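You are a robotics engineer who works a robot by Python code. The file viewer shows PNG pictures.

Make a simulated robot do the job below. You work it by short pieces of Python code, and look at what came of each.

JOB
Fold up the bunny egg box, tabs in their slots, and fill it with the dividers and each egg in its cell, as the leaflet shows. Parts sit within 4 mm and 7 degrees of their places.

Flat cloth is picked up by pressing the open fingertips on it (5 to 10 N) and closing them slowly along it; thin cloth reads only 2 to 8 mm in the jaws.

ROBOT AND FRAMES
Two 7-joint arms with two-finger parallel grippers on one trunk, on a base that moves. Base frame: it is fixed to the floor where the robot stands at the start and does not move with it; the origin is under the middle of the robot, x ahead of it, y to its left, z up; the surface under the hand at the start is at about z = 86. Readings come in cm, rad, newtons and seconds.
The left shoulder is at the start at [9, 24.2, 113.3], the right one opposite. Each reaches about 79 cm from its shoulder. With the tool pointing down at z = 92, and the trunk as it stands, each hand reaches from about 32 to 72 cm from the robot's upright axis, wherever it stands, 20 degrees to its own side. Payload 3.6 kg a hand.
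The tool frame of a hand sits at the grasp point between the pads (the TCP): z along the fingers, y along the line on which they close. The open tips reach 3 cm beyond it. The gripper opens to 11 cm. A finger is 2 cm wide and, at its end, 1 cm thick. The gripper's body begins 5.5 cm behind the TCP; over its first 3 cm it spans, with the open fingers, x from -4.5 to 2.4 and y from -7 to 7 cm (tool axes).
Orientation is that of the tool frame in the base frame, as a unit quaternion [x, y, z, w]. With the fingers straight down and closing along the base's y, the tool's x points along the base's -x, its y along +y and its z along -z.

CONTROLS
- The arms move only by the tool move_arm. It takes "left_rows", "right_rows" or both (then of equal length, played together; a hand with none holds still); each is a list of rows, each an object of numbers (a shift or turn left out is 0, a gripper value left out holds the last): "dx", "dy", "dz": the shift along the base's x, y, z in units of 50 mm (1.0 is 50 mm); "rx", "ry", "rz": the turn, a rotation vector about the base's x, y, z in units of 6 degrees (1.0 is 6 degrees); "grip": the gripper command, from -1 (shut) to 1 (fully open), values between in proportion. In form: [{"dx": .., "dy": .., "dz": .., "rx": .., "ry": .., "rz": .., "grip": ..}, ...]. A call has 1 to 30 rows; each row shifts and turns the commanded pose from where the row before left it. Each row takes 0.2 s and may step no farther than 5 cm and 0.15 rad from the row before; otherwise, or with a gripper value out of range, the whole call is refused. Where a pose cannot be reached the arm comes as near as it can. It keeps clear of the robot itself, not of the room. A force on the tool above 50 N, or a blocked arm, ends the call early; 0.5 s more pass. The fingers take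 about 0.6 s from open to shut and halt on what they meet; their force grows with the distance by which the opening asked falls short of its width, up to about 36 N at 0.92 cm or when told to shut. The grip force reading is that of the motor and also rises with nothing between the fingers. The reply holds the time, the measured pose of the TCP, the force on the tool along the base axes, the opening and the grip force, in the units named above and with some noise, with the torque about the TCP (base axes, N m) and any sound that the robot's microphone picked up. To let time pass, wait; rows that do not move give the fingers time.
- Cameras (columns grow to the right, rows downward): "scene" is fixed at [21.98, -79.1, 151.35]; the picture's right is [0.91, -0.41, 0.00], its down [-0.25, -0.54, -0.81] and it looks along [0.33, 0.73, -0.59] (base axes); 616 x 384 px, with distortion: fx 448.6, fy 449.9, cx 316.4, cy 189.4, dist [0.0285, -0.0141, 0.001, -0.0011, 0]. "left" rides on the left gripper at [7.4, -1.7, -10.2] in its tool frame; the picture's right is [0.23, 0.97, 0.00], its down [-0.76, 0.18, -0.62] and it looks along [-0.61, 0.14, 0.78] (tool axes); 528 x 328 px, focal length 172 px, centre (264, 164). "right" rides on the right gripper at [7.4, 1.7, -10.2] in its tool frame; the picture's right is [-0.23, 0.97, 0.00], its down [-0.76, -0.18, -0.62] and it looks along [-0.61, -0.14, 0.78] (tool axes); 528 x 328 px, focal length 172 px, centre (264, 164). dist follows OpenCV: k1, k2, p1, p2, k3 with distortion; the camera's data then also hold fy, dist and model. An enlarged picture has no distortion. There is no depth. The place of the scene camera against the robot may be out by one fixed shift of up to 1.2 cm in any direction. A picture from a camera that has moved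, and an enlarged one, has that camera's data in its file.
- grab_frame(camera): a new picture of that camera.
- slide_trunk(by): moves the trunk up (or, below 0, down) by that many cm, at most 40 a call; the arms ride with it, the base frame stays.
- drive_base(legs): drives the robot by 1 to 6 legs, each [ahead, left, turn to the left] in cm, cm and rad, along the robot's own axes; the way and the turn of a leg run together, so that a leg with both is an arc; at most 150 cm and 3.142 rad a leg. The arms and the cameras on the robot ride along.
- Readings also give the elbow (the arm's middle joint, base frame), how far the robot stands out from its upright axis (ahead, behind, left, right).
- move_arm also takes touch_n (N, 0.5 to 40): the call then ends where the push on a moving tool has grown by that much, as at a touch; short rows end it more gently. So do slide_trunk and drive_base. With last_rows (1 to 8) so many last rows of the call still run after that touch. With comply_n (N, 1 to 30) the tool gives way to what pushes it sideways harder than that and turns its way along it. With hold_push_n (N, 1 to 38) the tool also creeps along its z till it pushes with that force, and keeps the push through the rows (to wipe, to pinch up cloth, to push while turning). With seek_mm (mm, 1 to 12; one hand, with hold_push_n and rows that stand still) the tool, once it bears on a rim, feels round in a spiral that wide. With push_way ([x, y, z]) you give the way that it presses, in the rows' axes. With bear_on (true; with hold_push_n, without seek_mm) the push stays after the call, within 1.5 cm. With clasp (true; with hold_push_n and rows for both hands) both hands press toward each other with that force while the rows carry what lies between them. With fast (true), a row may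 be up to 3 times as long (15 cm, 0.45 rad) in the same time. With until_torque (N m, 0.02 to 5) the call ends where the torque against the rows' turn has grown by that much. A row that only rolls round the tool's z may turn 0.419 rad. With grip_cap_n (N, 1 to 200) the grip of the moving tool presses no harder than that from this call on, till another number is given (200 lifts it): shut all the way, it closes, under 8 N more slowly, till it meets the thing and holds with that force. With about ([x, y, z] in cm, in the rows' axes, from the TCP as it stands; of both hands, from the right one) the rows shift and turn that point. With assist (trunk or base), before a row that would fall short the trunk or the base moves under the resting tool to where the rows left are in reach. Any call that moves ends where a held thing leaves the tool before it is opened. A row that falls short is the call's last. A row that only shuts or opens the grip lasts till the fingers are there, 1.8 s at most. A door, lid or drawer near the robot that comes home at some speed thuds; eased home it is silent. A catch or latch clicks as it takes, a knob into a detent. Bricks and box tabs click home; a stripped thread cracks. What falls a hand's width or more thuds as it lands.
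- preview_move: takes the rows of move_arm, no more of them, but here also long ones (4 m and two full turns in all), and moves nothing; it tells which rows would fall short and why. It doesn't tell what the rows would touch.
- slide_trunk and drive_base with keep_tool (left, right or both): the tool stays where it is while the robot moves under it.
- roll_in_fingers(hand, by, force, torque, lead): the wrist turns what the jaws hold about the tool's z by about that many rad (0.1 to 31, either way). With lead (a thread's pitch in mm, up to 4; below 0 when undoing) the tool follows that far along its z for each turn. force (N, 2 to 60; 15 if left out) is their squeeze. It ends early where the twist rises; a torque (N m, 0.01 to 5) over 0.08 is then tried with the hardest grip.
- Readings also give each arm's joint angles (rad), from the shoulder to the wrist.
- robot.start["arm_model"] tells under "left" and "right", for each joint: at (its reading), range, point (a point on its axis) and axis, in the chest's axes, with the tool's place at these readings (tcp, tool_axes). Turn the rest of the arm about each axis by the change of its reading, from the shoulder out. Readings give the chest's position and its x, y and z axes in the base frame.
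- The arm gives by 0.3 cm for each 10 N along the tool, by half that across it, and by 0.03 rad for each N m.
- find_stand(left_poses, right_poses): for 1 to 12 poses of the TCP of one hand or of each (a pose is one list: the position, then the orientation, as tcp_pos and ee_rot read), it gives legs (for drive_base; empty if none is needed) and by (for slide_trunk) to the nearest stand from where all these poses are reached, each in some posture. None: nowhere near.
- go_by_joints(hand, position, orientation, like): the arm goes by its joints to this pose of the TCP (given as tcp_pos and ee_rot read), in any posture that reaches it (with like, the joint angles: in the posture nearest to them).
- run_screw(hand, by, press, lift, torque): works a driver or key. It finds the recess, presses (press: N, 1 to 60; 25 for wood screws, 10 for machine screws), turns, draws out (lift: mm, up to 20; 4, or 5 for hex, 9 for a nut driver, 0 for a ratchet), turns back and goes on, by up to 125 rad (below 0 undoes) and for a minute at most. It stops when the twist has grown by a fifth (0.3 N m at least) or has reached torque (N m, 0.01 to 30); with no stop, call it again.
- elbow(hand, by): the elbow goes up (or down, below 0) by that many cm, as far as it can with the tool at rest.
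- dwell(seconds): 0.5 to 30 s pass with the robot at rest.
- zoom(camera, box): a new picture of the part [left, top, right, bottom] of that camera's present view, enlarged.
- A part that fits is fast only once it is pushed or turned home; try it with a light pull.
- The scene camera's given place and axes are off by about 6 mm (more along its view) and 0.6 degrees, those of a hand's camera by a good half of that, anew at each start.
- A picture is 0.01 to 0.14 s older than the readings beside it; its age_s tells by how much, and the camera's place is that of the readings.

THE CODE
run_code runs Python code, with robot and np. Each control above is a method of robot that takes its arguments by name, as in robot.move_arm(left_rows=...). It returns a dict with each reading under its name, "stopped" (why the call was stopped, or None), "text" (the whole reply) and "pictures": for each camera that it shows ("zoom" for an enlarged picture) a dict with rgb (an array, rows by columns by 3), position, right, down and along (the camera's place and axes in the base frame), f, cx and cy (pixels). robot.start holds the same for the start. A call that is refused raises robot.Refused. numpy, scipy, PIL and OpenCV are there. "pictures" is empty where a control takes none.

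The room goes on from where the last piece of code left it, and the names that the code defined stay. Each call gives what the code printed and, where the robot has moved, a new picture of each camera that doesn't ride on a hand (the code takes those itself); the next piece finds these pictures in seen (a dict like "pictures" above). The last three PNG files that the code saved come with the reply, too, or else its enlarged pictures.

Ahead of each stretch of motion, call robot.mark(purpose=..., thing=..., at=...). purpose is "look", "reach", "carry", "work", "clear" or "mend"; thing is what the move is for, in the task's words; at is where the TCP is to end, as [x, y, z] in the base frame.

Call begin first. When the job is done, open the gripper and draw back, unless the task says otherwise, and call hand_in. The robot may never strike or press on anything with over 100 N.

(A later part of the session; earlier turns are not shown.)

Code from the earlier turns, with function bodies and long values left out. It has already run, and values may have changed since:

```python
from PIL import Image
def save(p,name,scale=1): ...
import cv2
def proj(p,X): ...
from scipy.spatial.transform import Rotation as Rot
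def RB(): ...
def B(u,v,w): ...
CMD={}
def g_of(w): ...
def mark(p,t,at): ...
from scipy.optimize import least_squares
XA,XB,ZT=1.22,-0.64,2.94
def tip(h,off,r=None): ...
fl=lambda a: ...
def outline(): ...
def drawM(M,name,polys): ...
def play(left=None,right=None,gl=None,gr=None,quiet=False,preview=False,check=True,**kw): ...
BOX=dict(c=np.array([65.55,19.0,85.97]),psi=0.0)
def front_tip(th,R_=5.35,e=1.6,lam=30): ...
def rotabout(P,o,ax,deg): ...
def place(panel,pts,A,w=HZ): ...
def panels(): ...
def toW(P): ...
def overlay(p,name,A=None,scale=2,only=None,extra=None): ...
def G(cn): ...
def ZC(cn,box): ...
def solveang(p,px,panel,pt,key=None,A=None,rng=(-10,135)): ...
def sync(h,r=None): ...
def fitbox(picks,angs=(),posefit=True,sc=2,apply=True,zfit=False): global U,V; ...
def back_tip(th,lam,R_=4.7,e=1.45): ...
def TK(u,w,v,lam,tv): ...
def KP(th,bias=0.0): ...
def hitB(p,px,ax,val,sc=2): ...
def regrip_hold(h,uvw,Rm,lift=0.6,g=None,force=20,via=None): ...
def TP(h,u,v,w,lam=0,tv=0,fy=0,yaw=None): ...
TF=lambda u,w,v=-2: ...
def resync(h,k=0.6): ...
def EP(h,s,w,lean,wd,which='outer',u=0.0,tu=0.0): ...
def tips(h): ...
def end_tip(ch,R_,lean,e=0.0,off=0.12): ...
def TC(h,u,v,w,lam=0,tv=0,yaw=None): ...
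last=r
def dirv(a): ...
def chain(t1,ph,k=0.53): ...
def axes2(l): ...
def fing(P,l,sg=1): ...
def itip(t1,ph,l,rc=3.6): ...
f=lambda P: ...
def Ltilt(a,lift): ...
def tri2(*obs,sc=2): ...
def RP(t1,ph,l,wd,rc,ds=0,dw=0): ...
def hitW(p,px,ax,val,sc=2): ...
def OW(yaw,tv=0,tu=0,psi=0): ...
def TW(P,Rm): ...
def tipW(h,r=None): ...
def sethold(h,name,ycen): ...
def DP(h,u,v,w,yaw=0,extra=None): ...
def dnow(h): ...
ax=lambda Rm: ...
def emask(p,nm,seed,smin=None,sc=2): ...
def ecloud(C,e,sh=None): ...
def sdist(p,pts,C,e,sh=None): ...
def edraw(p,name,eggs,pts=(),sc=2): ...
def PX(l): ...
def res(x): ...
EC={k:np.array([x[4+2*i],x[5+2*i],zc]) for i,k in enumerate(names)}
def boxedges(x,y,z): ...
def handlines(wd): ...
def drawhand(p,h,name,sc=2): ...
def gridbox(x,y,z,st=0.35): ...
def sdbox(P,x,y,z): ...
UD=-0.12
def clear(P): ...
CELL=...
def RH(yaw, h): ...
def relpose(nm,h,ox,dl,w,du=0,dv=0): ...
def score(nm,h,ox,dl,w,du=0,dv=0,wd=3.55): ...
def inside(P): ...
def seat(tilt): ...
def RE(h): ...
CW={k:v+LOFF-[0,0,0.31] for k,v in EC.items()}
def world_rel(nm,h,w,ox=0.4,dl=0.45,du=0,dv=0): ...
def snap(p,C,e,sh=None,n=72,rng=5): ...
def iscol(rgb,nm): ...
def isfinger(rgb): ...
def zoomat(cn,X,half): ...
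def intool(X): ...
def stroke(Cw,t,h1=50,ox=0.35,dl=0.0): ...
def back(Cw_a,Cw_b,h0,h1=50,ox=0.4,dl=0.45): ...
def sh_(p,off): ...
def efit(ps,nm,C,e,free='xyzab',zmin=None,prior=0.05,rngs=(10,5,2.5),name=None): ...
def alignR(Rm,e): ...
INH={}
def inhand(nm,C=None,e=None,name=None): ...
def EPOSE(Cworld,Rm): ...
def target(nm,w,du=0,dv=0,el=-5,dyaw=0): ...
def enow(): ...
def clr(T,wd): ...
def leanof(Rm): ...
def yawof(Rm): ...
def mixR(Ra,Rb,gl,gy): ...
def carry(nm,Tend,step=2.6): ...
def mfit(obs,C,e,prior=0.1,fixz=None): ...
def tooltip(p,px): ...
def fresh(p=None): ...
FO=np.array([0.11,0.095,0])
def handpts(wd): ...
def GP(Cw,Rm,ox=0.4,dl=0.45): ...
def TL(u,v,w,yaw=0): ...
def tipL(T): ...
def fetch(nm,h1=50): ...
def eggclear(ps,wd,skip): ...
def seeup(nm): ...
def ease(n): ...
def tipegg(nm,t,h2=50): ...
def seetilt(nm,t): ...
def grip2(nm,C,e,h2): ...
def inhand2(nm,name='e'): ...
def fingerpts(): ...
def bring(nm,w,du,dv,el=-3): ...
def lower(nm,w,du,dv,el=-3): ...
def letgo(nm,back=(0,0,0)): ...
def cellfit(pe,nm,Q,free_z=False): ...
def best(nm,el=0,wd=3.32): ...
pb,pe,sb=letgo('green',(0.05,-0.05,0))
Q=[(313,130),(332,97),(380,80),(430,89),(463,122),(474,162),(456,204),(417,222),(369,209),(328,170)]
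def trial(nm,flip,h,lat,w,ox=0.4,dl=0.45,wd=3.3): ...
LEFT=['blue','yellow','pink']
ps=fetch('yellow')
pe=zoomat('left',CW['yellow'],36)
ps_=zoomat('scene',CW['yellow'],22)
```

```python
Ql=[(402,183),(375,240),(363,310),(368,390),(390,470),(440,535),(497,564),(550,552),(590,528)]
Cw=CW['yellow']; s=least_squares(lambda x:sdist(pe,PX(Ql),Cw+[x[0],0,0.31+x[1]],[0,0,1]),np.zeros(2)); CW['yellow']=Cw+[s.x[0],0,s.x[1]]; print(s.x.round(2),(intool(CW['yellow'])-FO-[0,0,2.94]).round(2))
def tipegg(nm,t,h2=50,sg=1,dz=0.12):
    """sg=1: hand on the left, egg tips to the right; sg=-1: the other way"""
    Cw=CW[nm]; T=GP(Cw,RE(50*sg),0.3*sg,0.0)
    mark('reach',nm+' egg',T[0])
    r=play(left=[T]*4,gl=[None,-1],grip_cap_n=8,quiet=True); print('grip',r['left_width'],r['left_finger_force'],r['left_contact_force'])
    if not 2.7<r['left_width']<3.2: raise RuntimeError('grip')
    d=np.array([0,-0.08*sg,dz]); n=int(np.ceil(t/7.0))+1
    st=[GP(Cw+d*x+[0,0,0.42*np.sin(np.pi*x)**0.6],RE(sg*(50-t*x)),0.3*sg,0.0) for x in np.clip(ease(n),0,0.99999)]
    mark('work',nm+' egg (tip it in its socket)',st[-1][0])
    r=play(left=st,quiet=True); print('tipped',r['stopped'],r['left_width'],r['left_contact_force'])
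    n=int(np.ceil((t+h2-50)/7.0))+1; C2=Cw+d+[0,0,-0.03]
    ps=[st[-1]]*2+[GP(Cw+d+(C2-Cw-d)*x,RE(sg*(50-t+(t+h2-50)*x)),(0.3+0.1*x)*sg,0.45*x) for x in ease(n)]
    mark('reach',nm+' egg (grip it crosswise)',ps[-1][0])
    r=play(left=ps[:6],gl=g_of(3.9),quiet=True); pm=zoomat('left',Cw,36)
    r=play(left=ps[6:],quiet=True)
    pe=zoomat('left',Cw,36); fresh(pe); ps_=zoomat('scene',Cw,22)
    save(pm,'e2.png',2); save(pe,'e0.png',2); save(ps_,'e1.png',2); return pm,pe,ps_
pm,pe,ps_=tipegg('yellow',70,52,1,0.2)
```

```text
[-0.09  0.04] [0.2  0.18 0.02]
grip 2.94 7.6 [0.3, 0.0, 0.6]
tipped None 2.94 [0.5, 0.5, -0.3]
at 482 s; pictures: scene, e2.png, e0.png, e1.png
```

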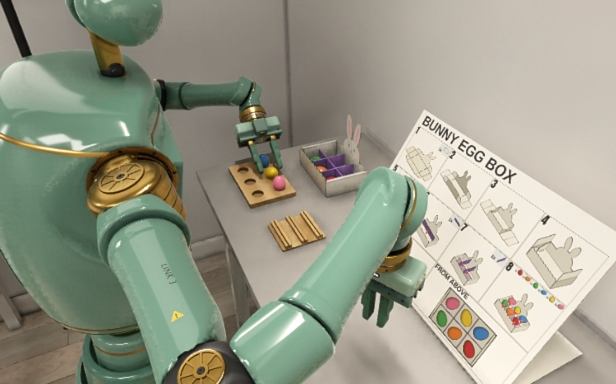

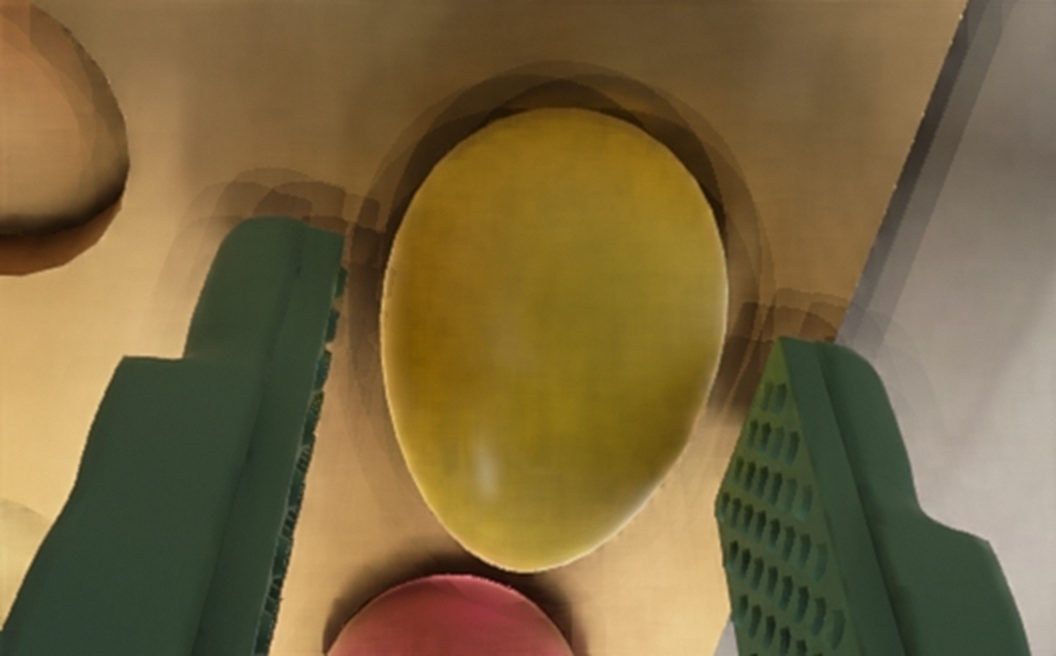

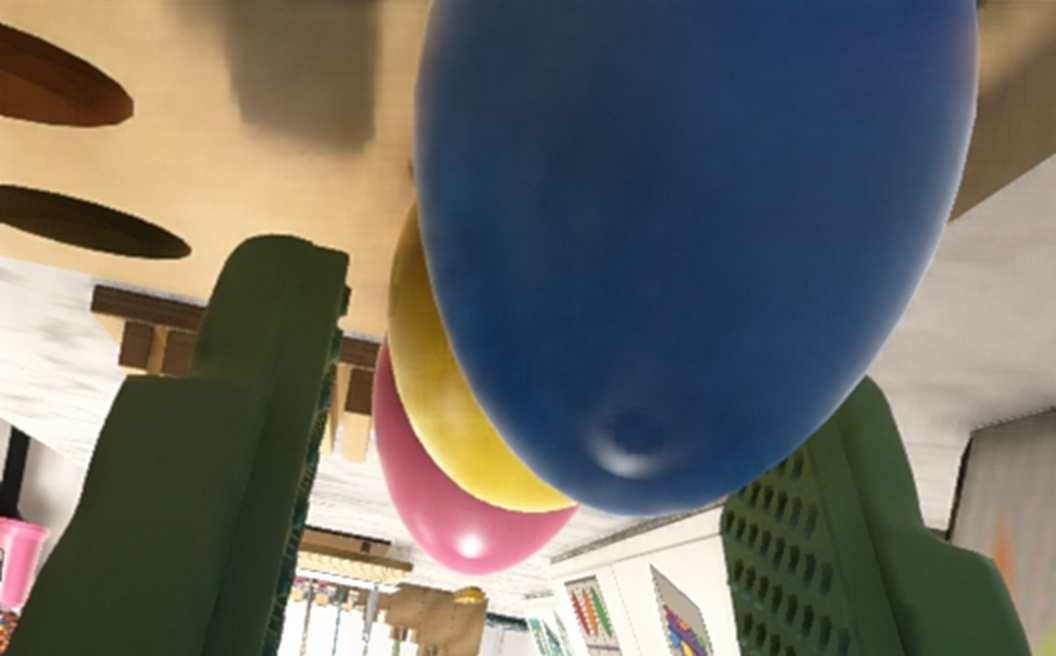

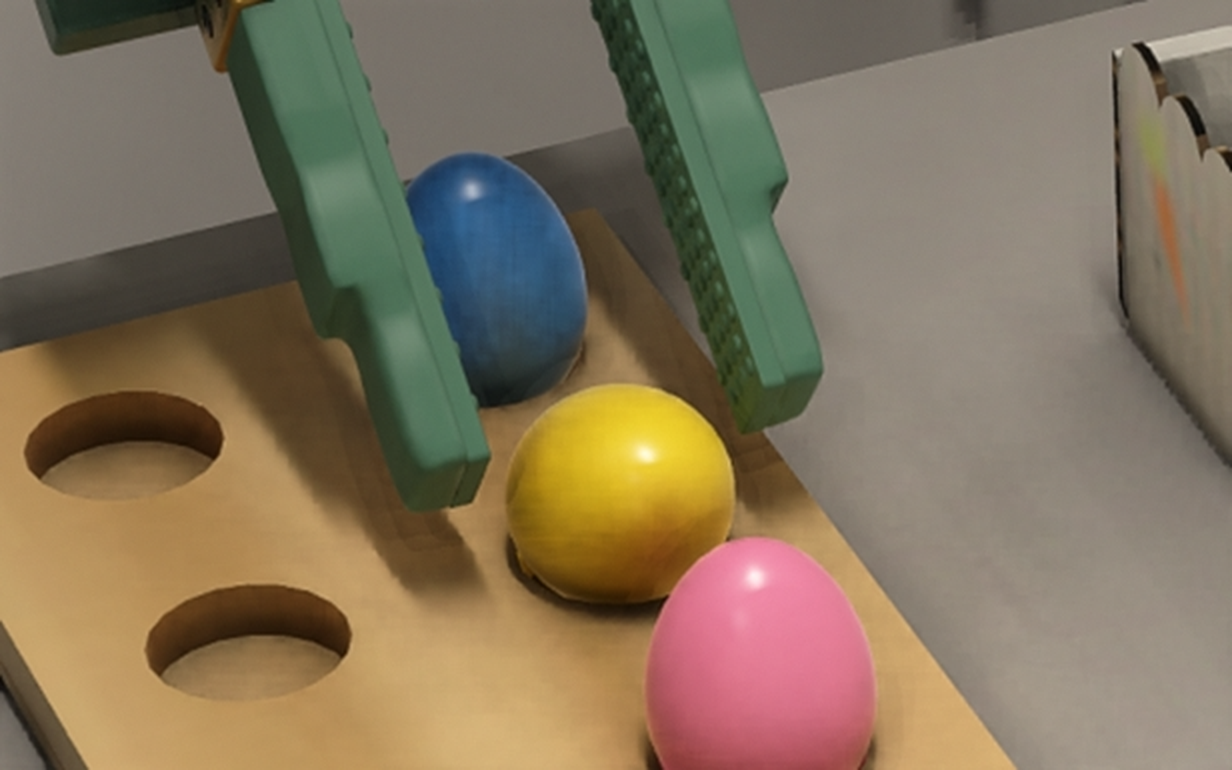

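```python
import inspect
print(FO,ZT,LEFT,CW,EC,INH,CELL,BOX)
print(CMD['left'][0],CMD['left'][1].as_quat(),last['left_width'])
save(pm,'pm.png',2); save(pe,'pe.png',2); save(ps_,'ps.png',2)
```

```text
[0.11  0.095 0.   ] 2.94 ['blue', 'yellow', 'pink'] {'red': array([45.21535388, 17.48110098, 88.19549182]), 'blue': array([50.82225103, 17.58614307, 88.19549182]), 'orange': array([45.33193305, 11.82173807, 88.19052638]), 'yellow': array([50.89296141, 12.03103503, 88.23944111]), 'green': array([45.62830078,  6.23508516, 88.15014924]), 'pink': array([51.12463581,  6.39497263, 88.19549182])} {'red': array([45.26037595, 17.64625107, 88.43388423]), 'blue': array([50.8672731 , 17.75129316, 88.43388423]), 'orange': array([45.40090596, 11.98686466, 88.43388423]), 'yellow': array([51.03144666, 12.19618512, 88.43388423]), 'green': array([45.53966889,  6.40021727, 88.43388423]), 'pink': array([51.16965787,  6.56012272, 88.43388423])} {'c': array([0.22415704, 0.11534742, 3.43411826]), 'e': array([-0.99996375,  0.00167814,  0.0083472 ])} {'red': (-2.7, -5.28, 45), 'orange': (-2.7, 0, -45), 'green': (-2.7, 5.28, 45), 'blue': (2.7, -5.28, -45), 'yellow': (2.7, 0, 45), 'pink': (2.7, 5.28, -45)} {'c': array([65.93841168,  7.79619027, 85.97      ]), 'psi': np.float64(-0.7960751000152191)}
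[50.94635581 14.34211695 90.91656289] [ 0.63436437  0.6336464  -0.31255447  0.31366191] 3.94
at 482 s; pictures: pm.png, pe.png, ps.png
```

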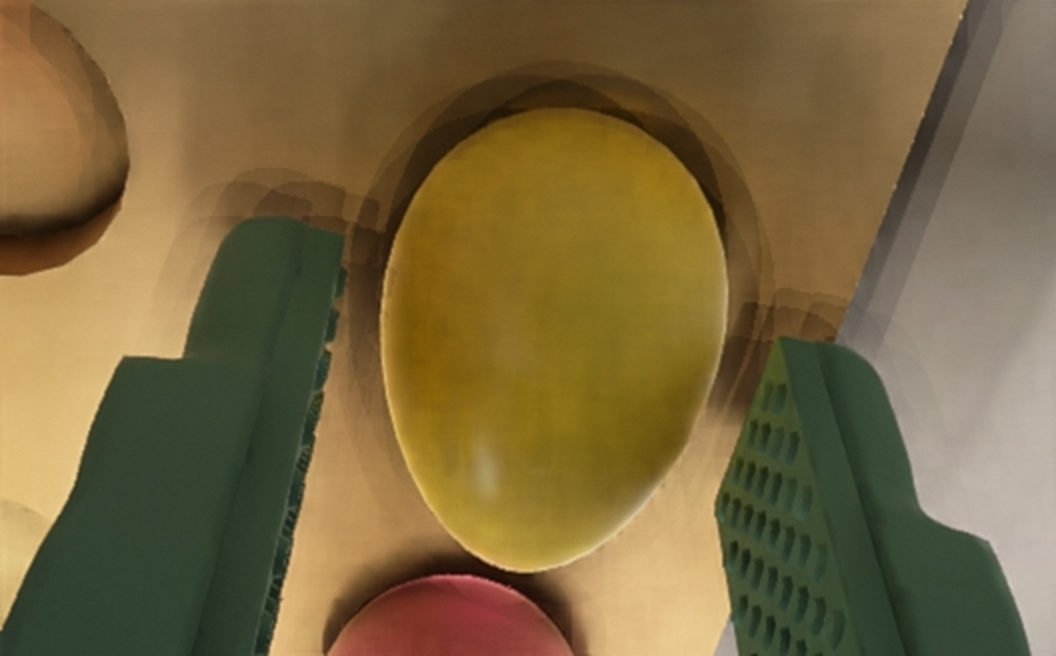

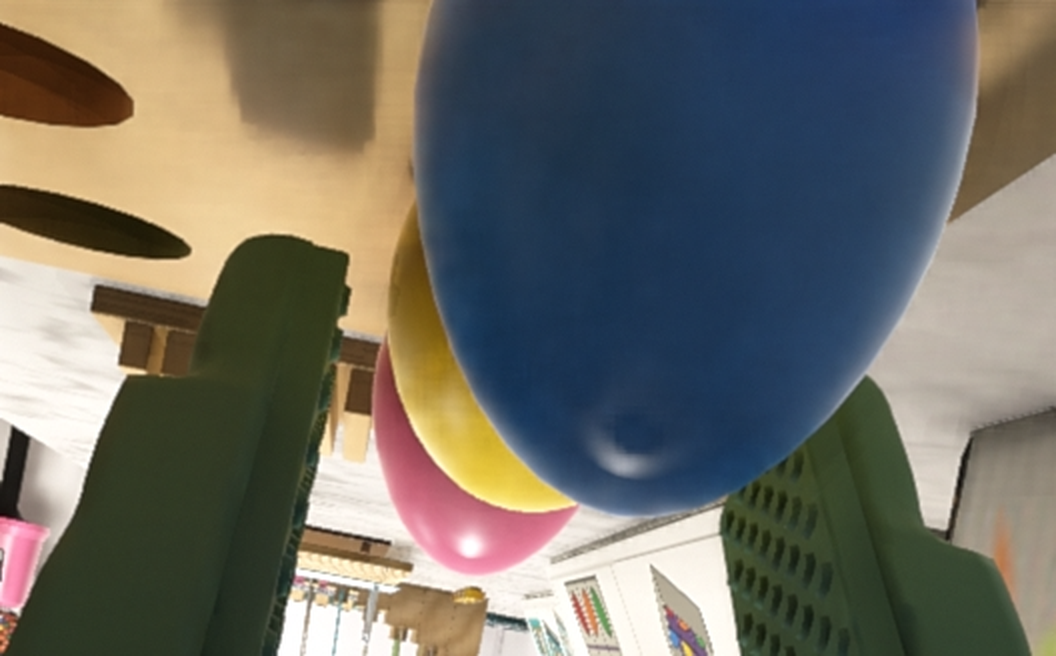

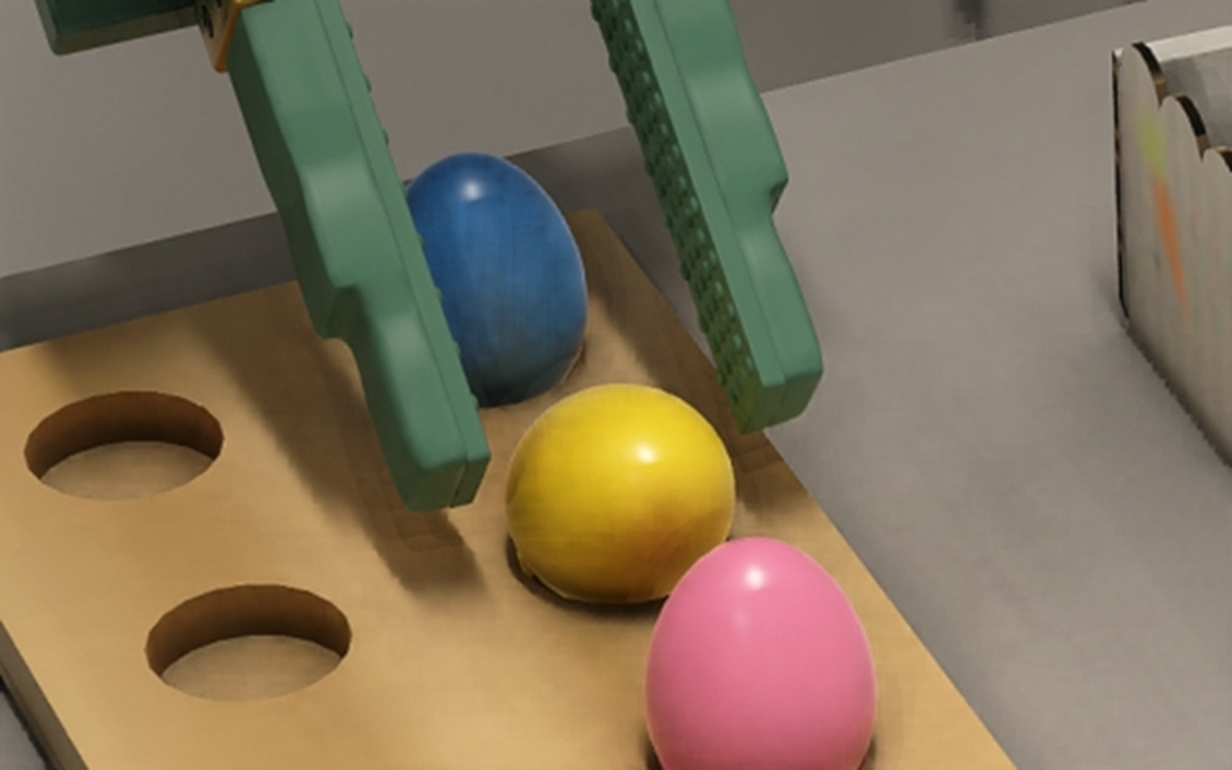

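```python
Qm=[(565,107),(660,142),(715,210),(727,300),(700,420),(630,525),(530,572),(455,545),(405,470),(381,330),(400,235),(470,135)]
Qe=[(413,200),(392,280),(397,370),(430,455),(490,500),(545,512)]
Qs=[(506,490),(530,428),(570,396),(620,384),(680,402),(720,440),(735,490),(610,603),(550,585),(517,540)]
t=63; e0=np.array([0,-np.sin(np.radians(t)),np.cos(np.radians(t))]); C0=CW['yellow']+[0,-0.14,-0.11]+0.31*e0
for obs,nm_ in (([(pm,Qm),(pe,Qe)],'m+e'),([(pm,Qm)],'m'),([(pm,Qm),(pe,Qe),(ps_,Qs)],'all'),([(ps_,Qs)],'s')):
    C,e,err=mfit(obs,C0,e0,0.1)
    print(nm_,C.round(2),e.round(3),'tilt',np.degrees(np.arccos(e[2])).round(1),'widest',(C-0.31*e).round(2),'rel',(intool(C-0.31*e)-FO-[0,0,2.94]).round(2),err)
C,e,err=mfit([(pm,Qm),(pe,Qe)],C0,e0,0.1)
edraw(pm,'pm.png',[(C,e)]);edraw(pe,'pe.png',[(C,e)]);edraw(ps_,'ps.png',[(C,e)])
```

```text
m+e [50.98 11.71 88.41] [ 0.027 -0.843  0.537] tilt 57.5 widest [50.97 11.97 88.24] rel [ 0.57 -0.08  0.57] 0.066
m [50.94 11.8  88.58] [ 0.023 -0.847  0.531] tilt 57.9 widest [50.94 12.06 88.42] rel [ 0.49 -0.11  0.39] 0.034
all [50.99 11.68 88.35] [ 0.008 -0.802  0.598] tilt 53.3 widest [50.99 11.93 88.17] rel [ 0.61 -0.06  0.65] 0.067
s [51.   11.64 88.34] [-0.008 -0.84   0.542] tilt 57.2 widest [51.   11.9  88.17] rel [ 0.59 -0.05  0.67] 0.046
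at 482 s; pictures: pm.png, pe.png, ps.png
```

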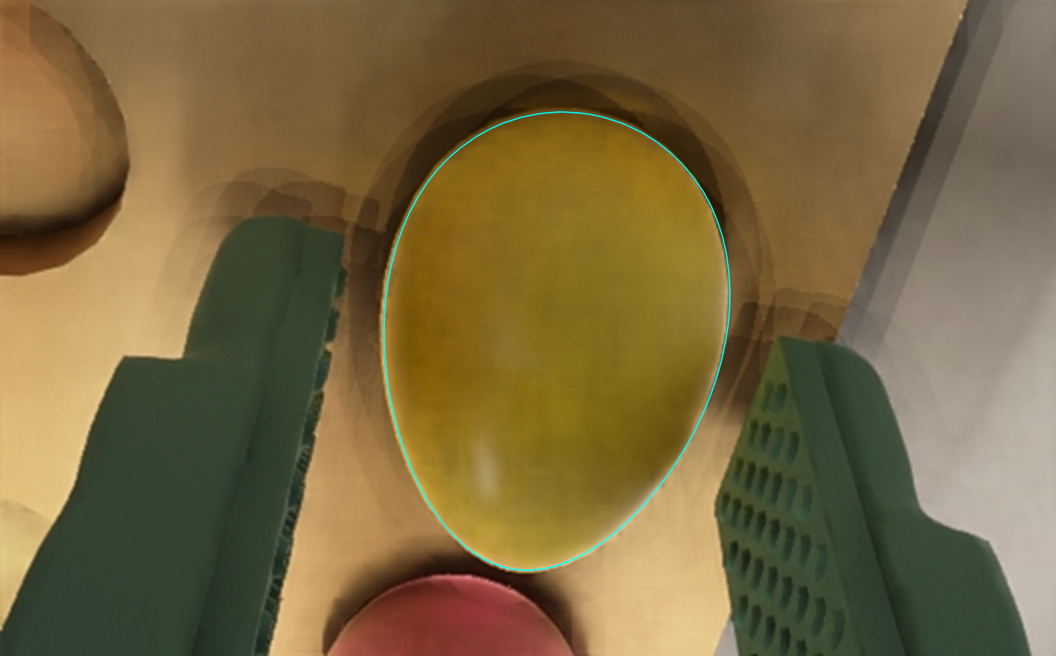

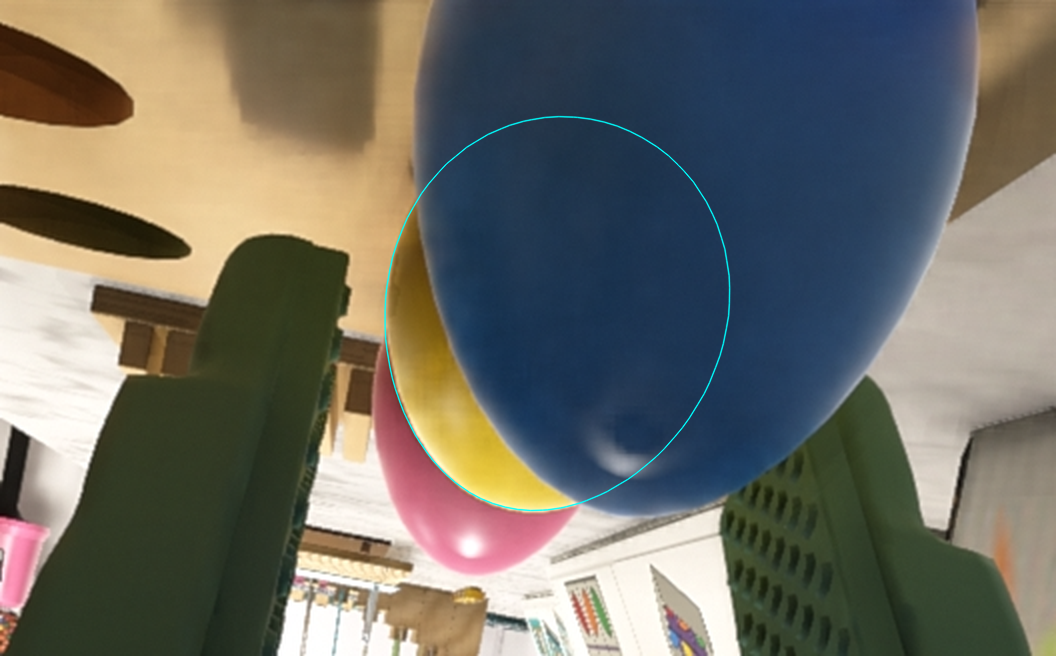

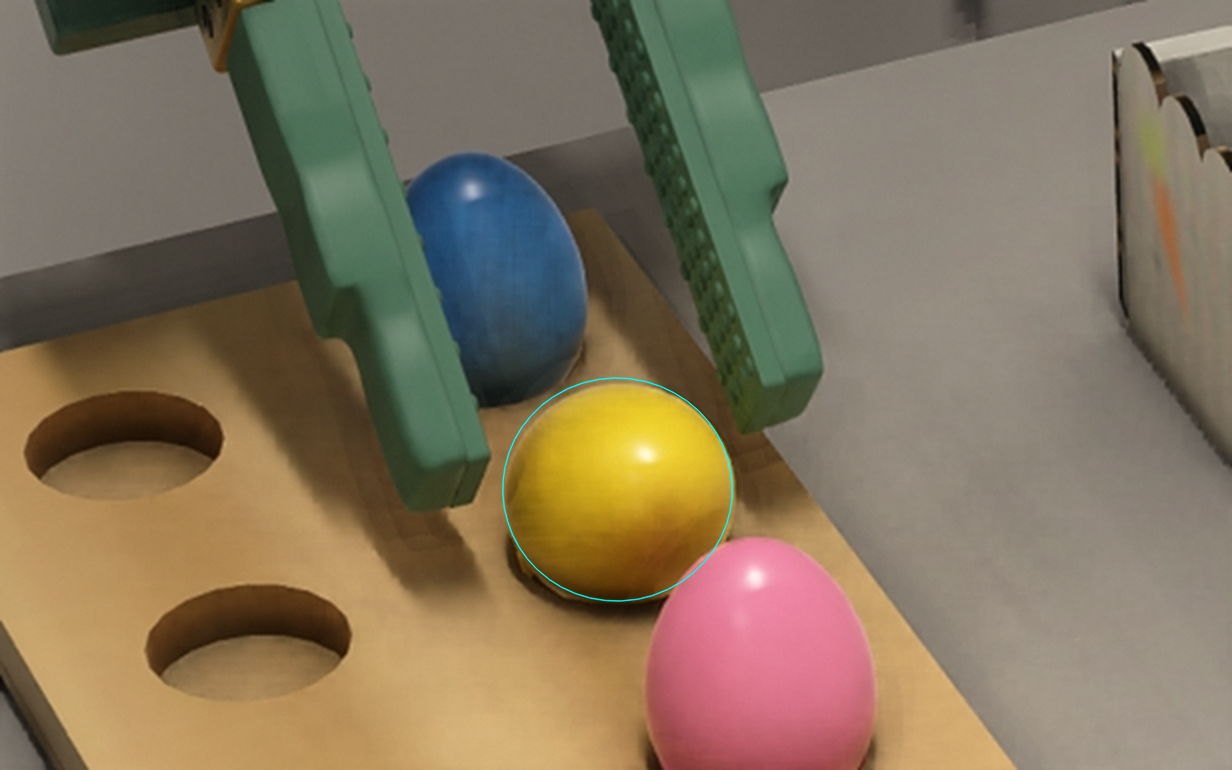

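```python
C=np.array([50.97,11.70,88.40]); e=np.array([0.02,-0.843,0.537]); e/=np.linalg.norm(e)
INH0=dict(INH)
for h2 in (52,55,57,59):
    R2=alignR(RE(h2),e); T=GP(C-0.31*e,R2,0.35,0.42)
    INH['c']=R2.inv().apply(C-T[0]); INH['e']=R2.inv().apply(e)
    print('h2',h2,'tray clear',eggclear([T],3.9,'yellow'),'inhand',INH['c'].round(2),INH['e'].round(2))
    for el in (-3,0,4):
      for du,dv in ((-0.35,0.35),(-0.2,0.2)):
        for w in np.arange(3.3,5.0,0.05):
            Tt,h=target('yellow',w,du,dv,el); c,b=clr(Tt,3.32); c0=clr(Tt,2.95)[0]
            if c['div']>=0.2 and c0['div']>0.12: print('   el',el,du,dv,'w',round(w,2),'lean',round(h,1),c,b); break
```

```text
h2 52 tray clear 0.68 inhand [0.17 0.1  3.46] [-0.94  0.    0.33]
   el -3 -0.35 0.35 w 3.9 lean -16.5 {'div': 0.23, 'front': 4.33, 'end': 4.94, 'bunny': 0.38} -0.45
   el -3 -0.2 0.2 w 3.9 lean -16.5 {'div': 0.23, 'front': 4.47, 'end': 4.9, 'bunny': 0.23} -0.36
   el 0 -0.35 0.35 w 3.95 lean -19.5 {'div': 0.23, 'front': 4.23, 'end': 4.93, 'bunny': 0.41} -0.1
   el 0 -0.2 0.2 w 3.95 lean -19.5 {'div': 0.23, 'front': 4.37, 'end': 4.79, 'bunny': 0.26} -0.0
   el 4 -0.35 0.35 w 4.0 lean -23.5 {'div': 0.21, 'front': 4.09, 'end': 4.8, 'bunny': 0.44} 0.53
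   el 4 -0.2 0.2 w 4.0 lean -23.5 {'div': 0.21, 'front': 4.23, 'end': 4.65, 'bunny': 0.29} 0.54
h2 55 tray clear 0.65 inhand [0.17 0.1  3.48] [-0.92 -0.    0.38]
   el -3 -0.35 0.35 w 3.95 lean -19.5 {'div': 0.24, 'front': 4.23, 'end': 4.94, 'bunny': 0.4} -0.1
   el -3 -0.2 0.2 w 3.95 lean -19.5 {'div': 0.24, 'front': 4.38, 'end': 4.8, 'bunny': 0.25} -0.0
   el 0 -0.35 0.35 w 4.0 lean -22.5 {'div': 0.24, 'front': 4.13, 'end': 4.84, 'bunny': 0.43} 0.37
   el 0 -0.2 0.2 w 4.0 lean -22.5 {'div': 0.24, 'front': 4.27, 'end': 4.7, 'bunny': 0.28} 0.39
   el 4 -0.35 0.35 w 4.05 lean -26.5 {'div': 0.22, 'front': 3.98, 'end': 4.7, 'bunny': 0.47} 1.01
   el 4 -0.2 0.2 w 4.05 lean -26.5 {'div': 0.22, 'front': 4.12, 'end': 4.56, 'bunny': 0.32} 1.02
h2 57 tray clear 0.63 inhand [0.18 0.1  3.49] [-0.91 -0.    0.41]
   el -3 -0.35 0.35 w 3.95 lean -21.5 {'div': 0.22, 'front': 4.16, 'end': 4.87, 'bunny': 0.42} 0.21
   el -3 -0.2 0.2 w 3.95 lean -21.5 {'div': 0.22, 'front': 4.31, 'end': 4.72, 'bunny': 0.27} 0.24
   el 0 -0.35 0.35 w 4.0 lean -24.5 {'div': 0.22, 'front': 4.05, 'end': 4.77, 'bunny': 0.45} 0.69
   el 0 -0.2 0.2 w 4.0 lean -24.5 {'div': 0.22, 'front': 4.19, 'end': 4.62, 'bunny': 0.3} 0.7
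   el 4 -0.35 0.35 w 4.1 lean -28.5 {'div': 0.24, 'front': 3.91, 'end': 4.64, 'bunny': 0.49} 1.33
   el 4 -0.2 0.2 w 4.1 lean -28.5 {'div': 0.24, 'front': 4.05, 'end': 4.5, 'bunny': 0.34} 1.34
h2 59 tray clear 0.6 inhand [0.18 0.1  3.5 ] [-0.89  0.    0.45]
   el -3 -0.35 0.35 w 4.0 lean -23.5 {'div': 0.24, 'front': 4.1, 'end': 4.81, 'bunny': 0.44} 0.53
   el -3 -0.2 0.2 w 4.0 lean -23.5 {'div': 0.24, 'front': 4.24, 'end': 4.67, 'bunny': 0.29} 0.54
   el 0 -0.35 0.35 w 4.05 lean -26.5 {'div': 0.24, 'front': 3.99, 'end': 4.71, 'bunny': 0.47} 1.01
   el 0 -0.2 0.2 w 4.05 lean -26.5 {'div': 0.24, 'front': 4.13, 'end': 4.57, 'bunny': 0.32} 1.02
   el 4 -0.35 0.35 w 4.1 lean -30.5 {'div': 0.22, 'front': 3.82, 'end': 4.56, 'bunny': 0.52} 1.65
   el 4 -0.2 0.2 w 4.1 lean -30.5 {'div': 0.22, 'front': 3.96, 'end': 4.42, 'bunny': 0.37} 1.65
at 482 s; pictures: none, as the robot has not moved
```

```python
grip2('yellow',C,e,57.5)
print(enow())
pe=zoomat('left',CMD['left'][0]+CMD['left'][1].apply(INH['c']),36); ps_=zoomat('scene',CW['yellow']+[0,0,1.5],22)
P,Rm=CMD['left']; edraw(pe,'e0.png',[(P+Rm.apply(INH['c']),Rm.apply(INH['e']))]); edraw(ps_,'e1.png',[(P+Rm.apply(INH['c']),Rm.apply(INH['e']))])
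```

```text
grip 2.9 7.1 [0.8, -0.2, 1.5]
in hand [0.26 0.08 3.35] [-0.946  0.003  0.324] [50] width 2.9
(array([-15.15,   3.79,   3.93]), np.float64(-87.3), np.float64(38.3))
at 485 s; pictures: scene, e0.png, e1.png
```

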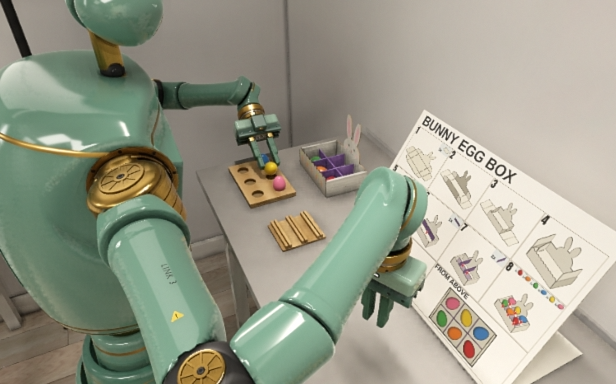

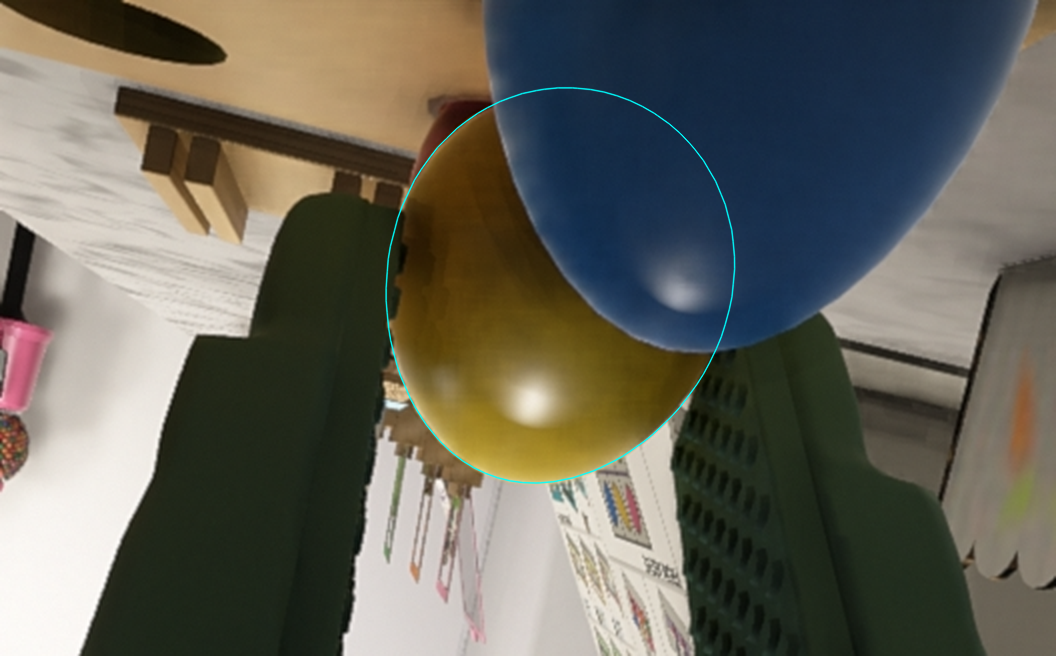

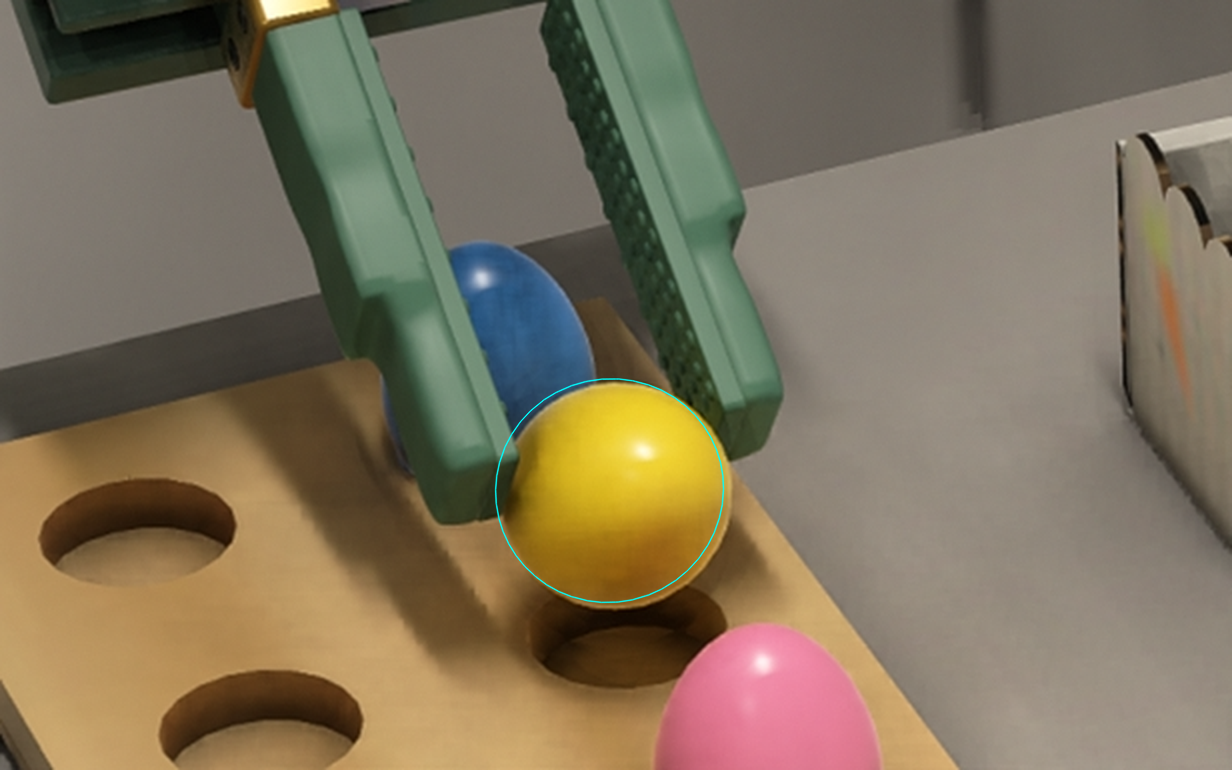

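```python
INH['c']=np.array([0.22,0.09,3.42]); ee=np.array([-0.925,0.003,0.38]); INH['e']=ee/np.linalg.norm(ee)
pb=bring('yellow',4.05,-0.33,0.33,el=3)
inhand2('yellow'); print(enow()); save(pb,'pb.png',2)
sb=ZC('scene',[305,125,375,195]); save(sb,'sb.png',2)
```

```text
rows 28 clear 0.51 2.2
None 2.9 (array([2.6 , 0.25, 6.34]), np.float64(44.8), np.float64(3.0))
in hand [0.22 0.08 3.43] [-0.95   0.006  0.311] [78] width 2.9
(array([2.6 , 0.24, 6.33]), np.float64(45.0), np.float64(7.2))
at 491 s; pictures: scene, e0.png, pb.png, sb.png
```

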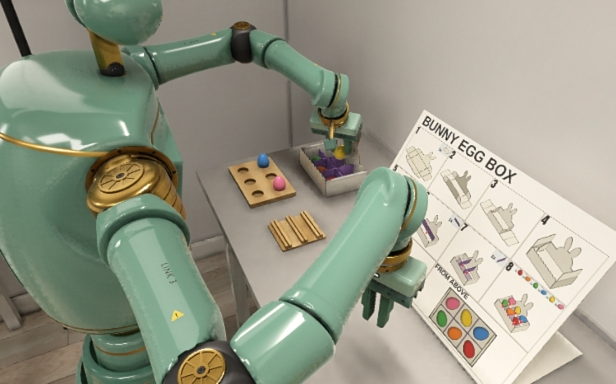

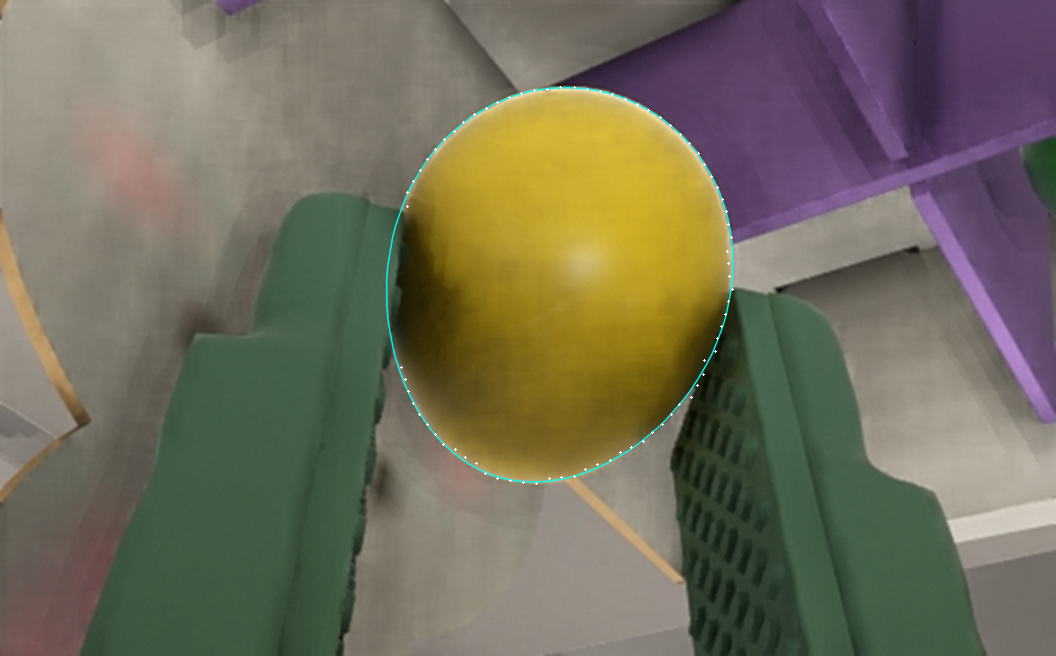

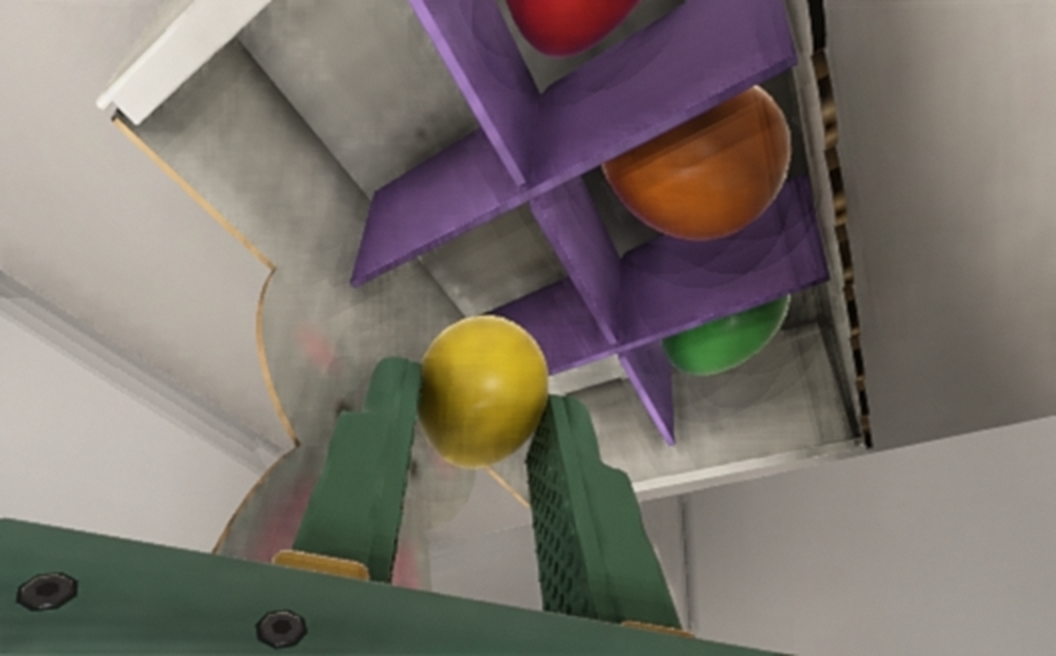

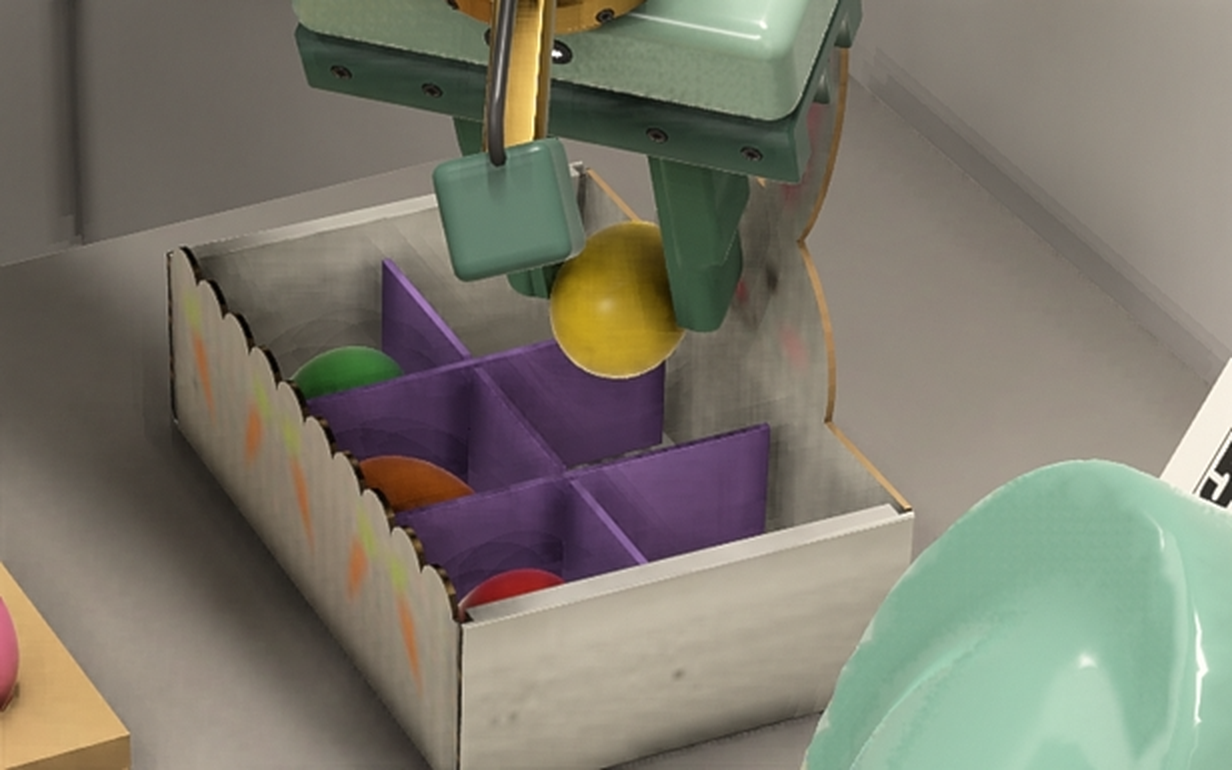

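```python
def overlay(p,name,sc=2):
    im=np.array(save(p,name,sc))
    segs=[((UD,-7.7,3.77),(UD,7.7,3.77)),((-5.2,2.6,3.77),(5.0,2.6,3.77)),((-5.2,-2.6,3.77),(5.0,-2.6,3.77)),((5.3,-7.86,0.16),(5.3,7.86,0.16)),((-5.3,-7.86,0.16),(-5.3,7.86,0.16)),((-5.3,-7.86,4.76),(5.3,-7.86,4.76)),((-5.3,7.86,4.76),(5.3,7.86,4.76)),((-5.3,-7.86,0.16),(5.3,-7.86,0.16)),((-5.3,7.86,0.16),(5.3,7.86,0.16))]
    for a,b in segs:
        X=np.array([B(*(np.array(a)+(np.array(b)-a)*t)) for t in np.linspace(0,1,25)]); ok=(X-p['position'])@p['along']>1
        for x,y in proj(p,X[ok]): 
            if abs(x)<3000 and abs(y)<3000: cv2.circle(im,(int(round((x+.5)*sc-.5)),int(round((y+.5)*sc-.5))),1,(0,255,255),-1)
    Image.fromarray(im).save(name)
overlay(pb,'pb.png'); print(UD)
for el in (3,5,7):
  for du,dv in ((-0.33,0.33),):
    for w in np.arange(3.3,5.0,0.05):
        Tt,h=target('yellow',w,du,dv,el); c,b=clr(Tt,3.3); c0=clr(Tt,2.95)[0]
        if c['div']>=0.2 and c0['div']>0.12: print('   el',el,du,dv,'w',round(w,2),'lean',round(h,1),c,b); break
print(clr(CMD['left'],2.95))
```

```text
-0.12
   el 3 -0.33 0.33 w 4.0 lean -21.1 {'div': 0.24, 'front': 4.25, 'end': 4.92, 'bunny': 0.38} 0.12
   el 5 -0.33 0.33 w 4.0 lean -23.1 {'div': 0.2, 'front': 4.17, 'end': 4.84, 'bunny': 0.4} 0.44
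   el 7 -0.33 0.33 w 4.05 lean -25.1 {'div': 0.22, 'front': 4.1, 'end': 4.78, 'bunny': 0.41} 0.76
({'div': 2.49, 'front': 5.41, 'end': 5.7, 'bunny': 0.31}, 1.43)
at 491 s; pictures: pb.png
```

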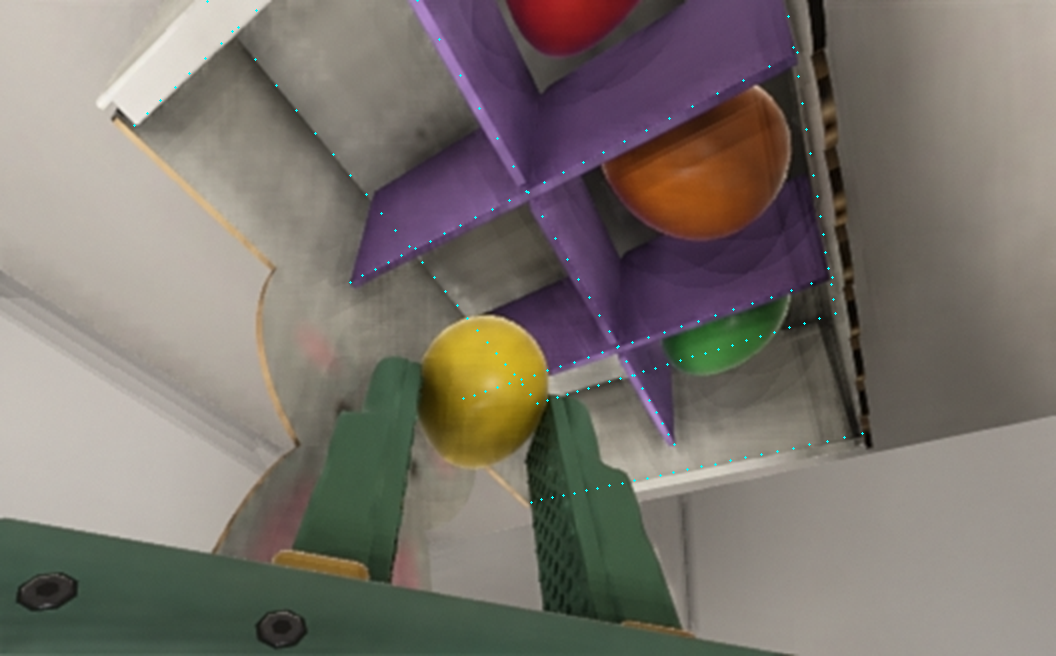

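```python
r,pb=lower('yellow',4.02,-0.33,0.33,el=6); overlay(pb,'pb.png'); sb=ZC('scene',[305,125,375,195]); save(sb,'sb.png',2)
```

```text
None [-0.01, -0.48, -0.56] (array([2.41, 0.24, 3.98]), np.float64(44.9), np.float64(6.0)) {'div': 0.18, 'front': 4.28, 'end': 4.83, 'bunny': 0.49} ({'div': 0.18, 'front': 4.16, 'end': 4.71, 'bunny': 0.37}, 0.66)
at 493 s; pictures: scene, pb.png, sb.png
```

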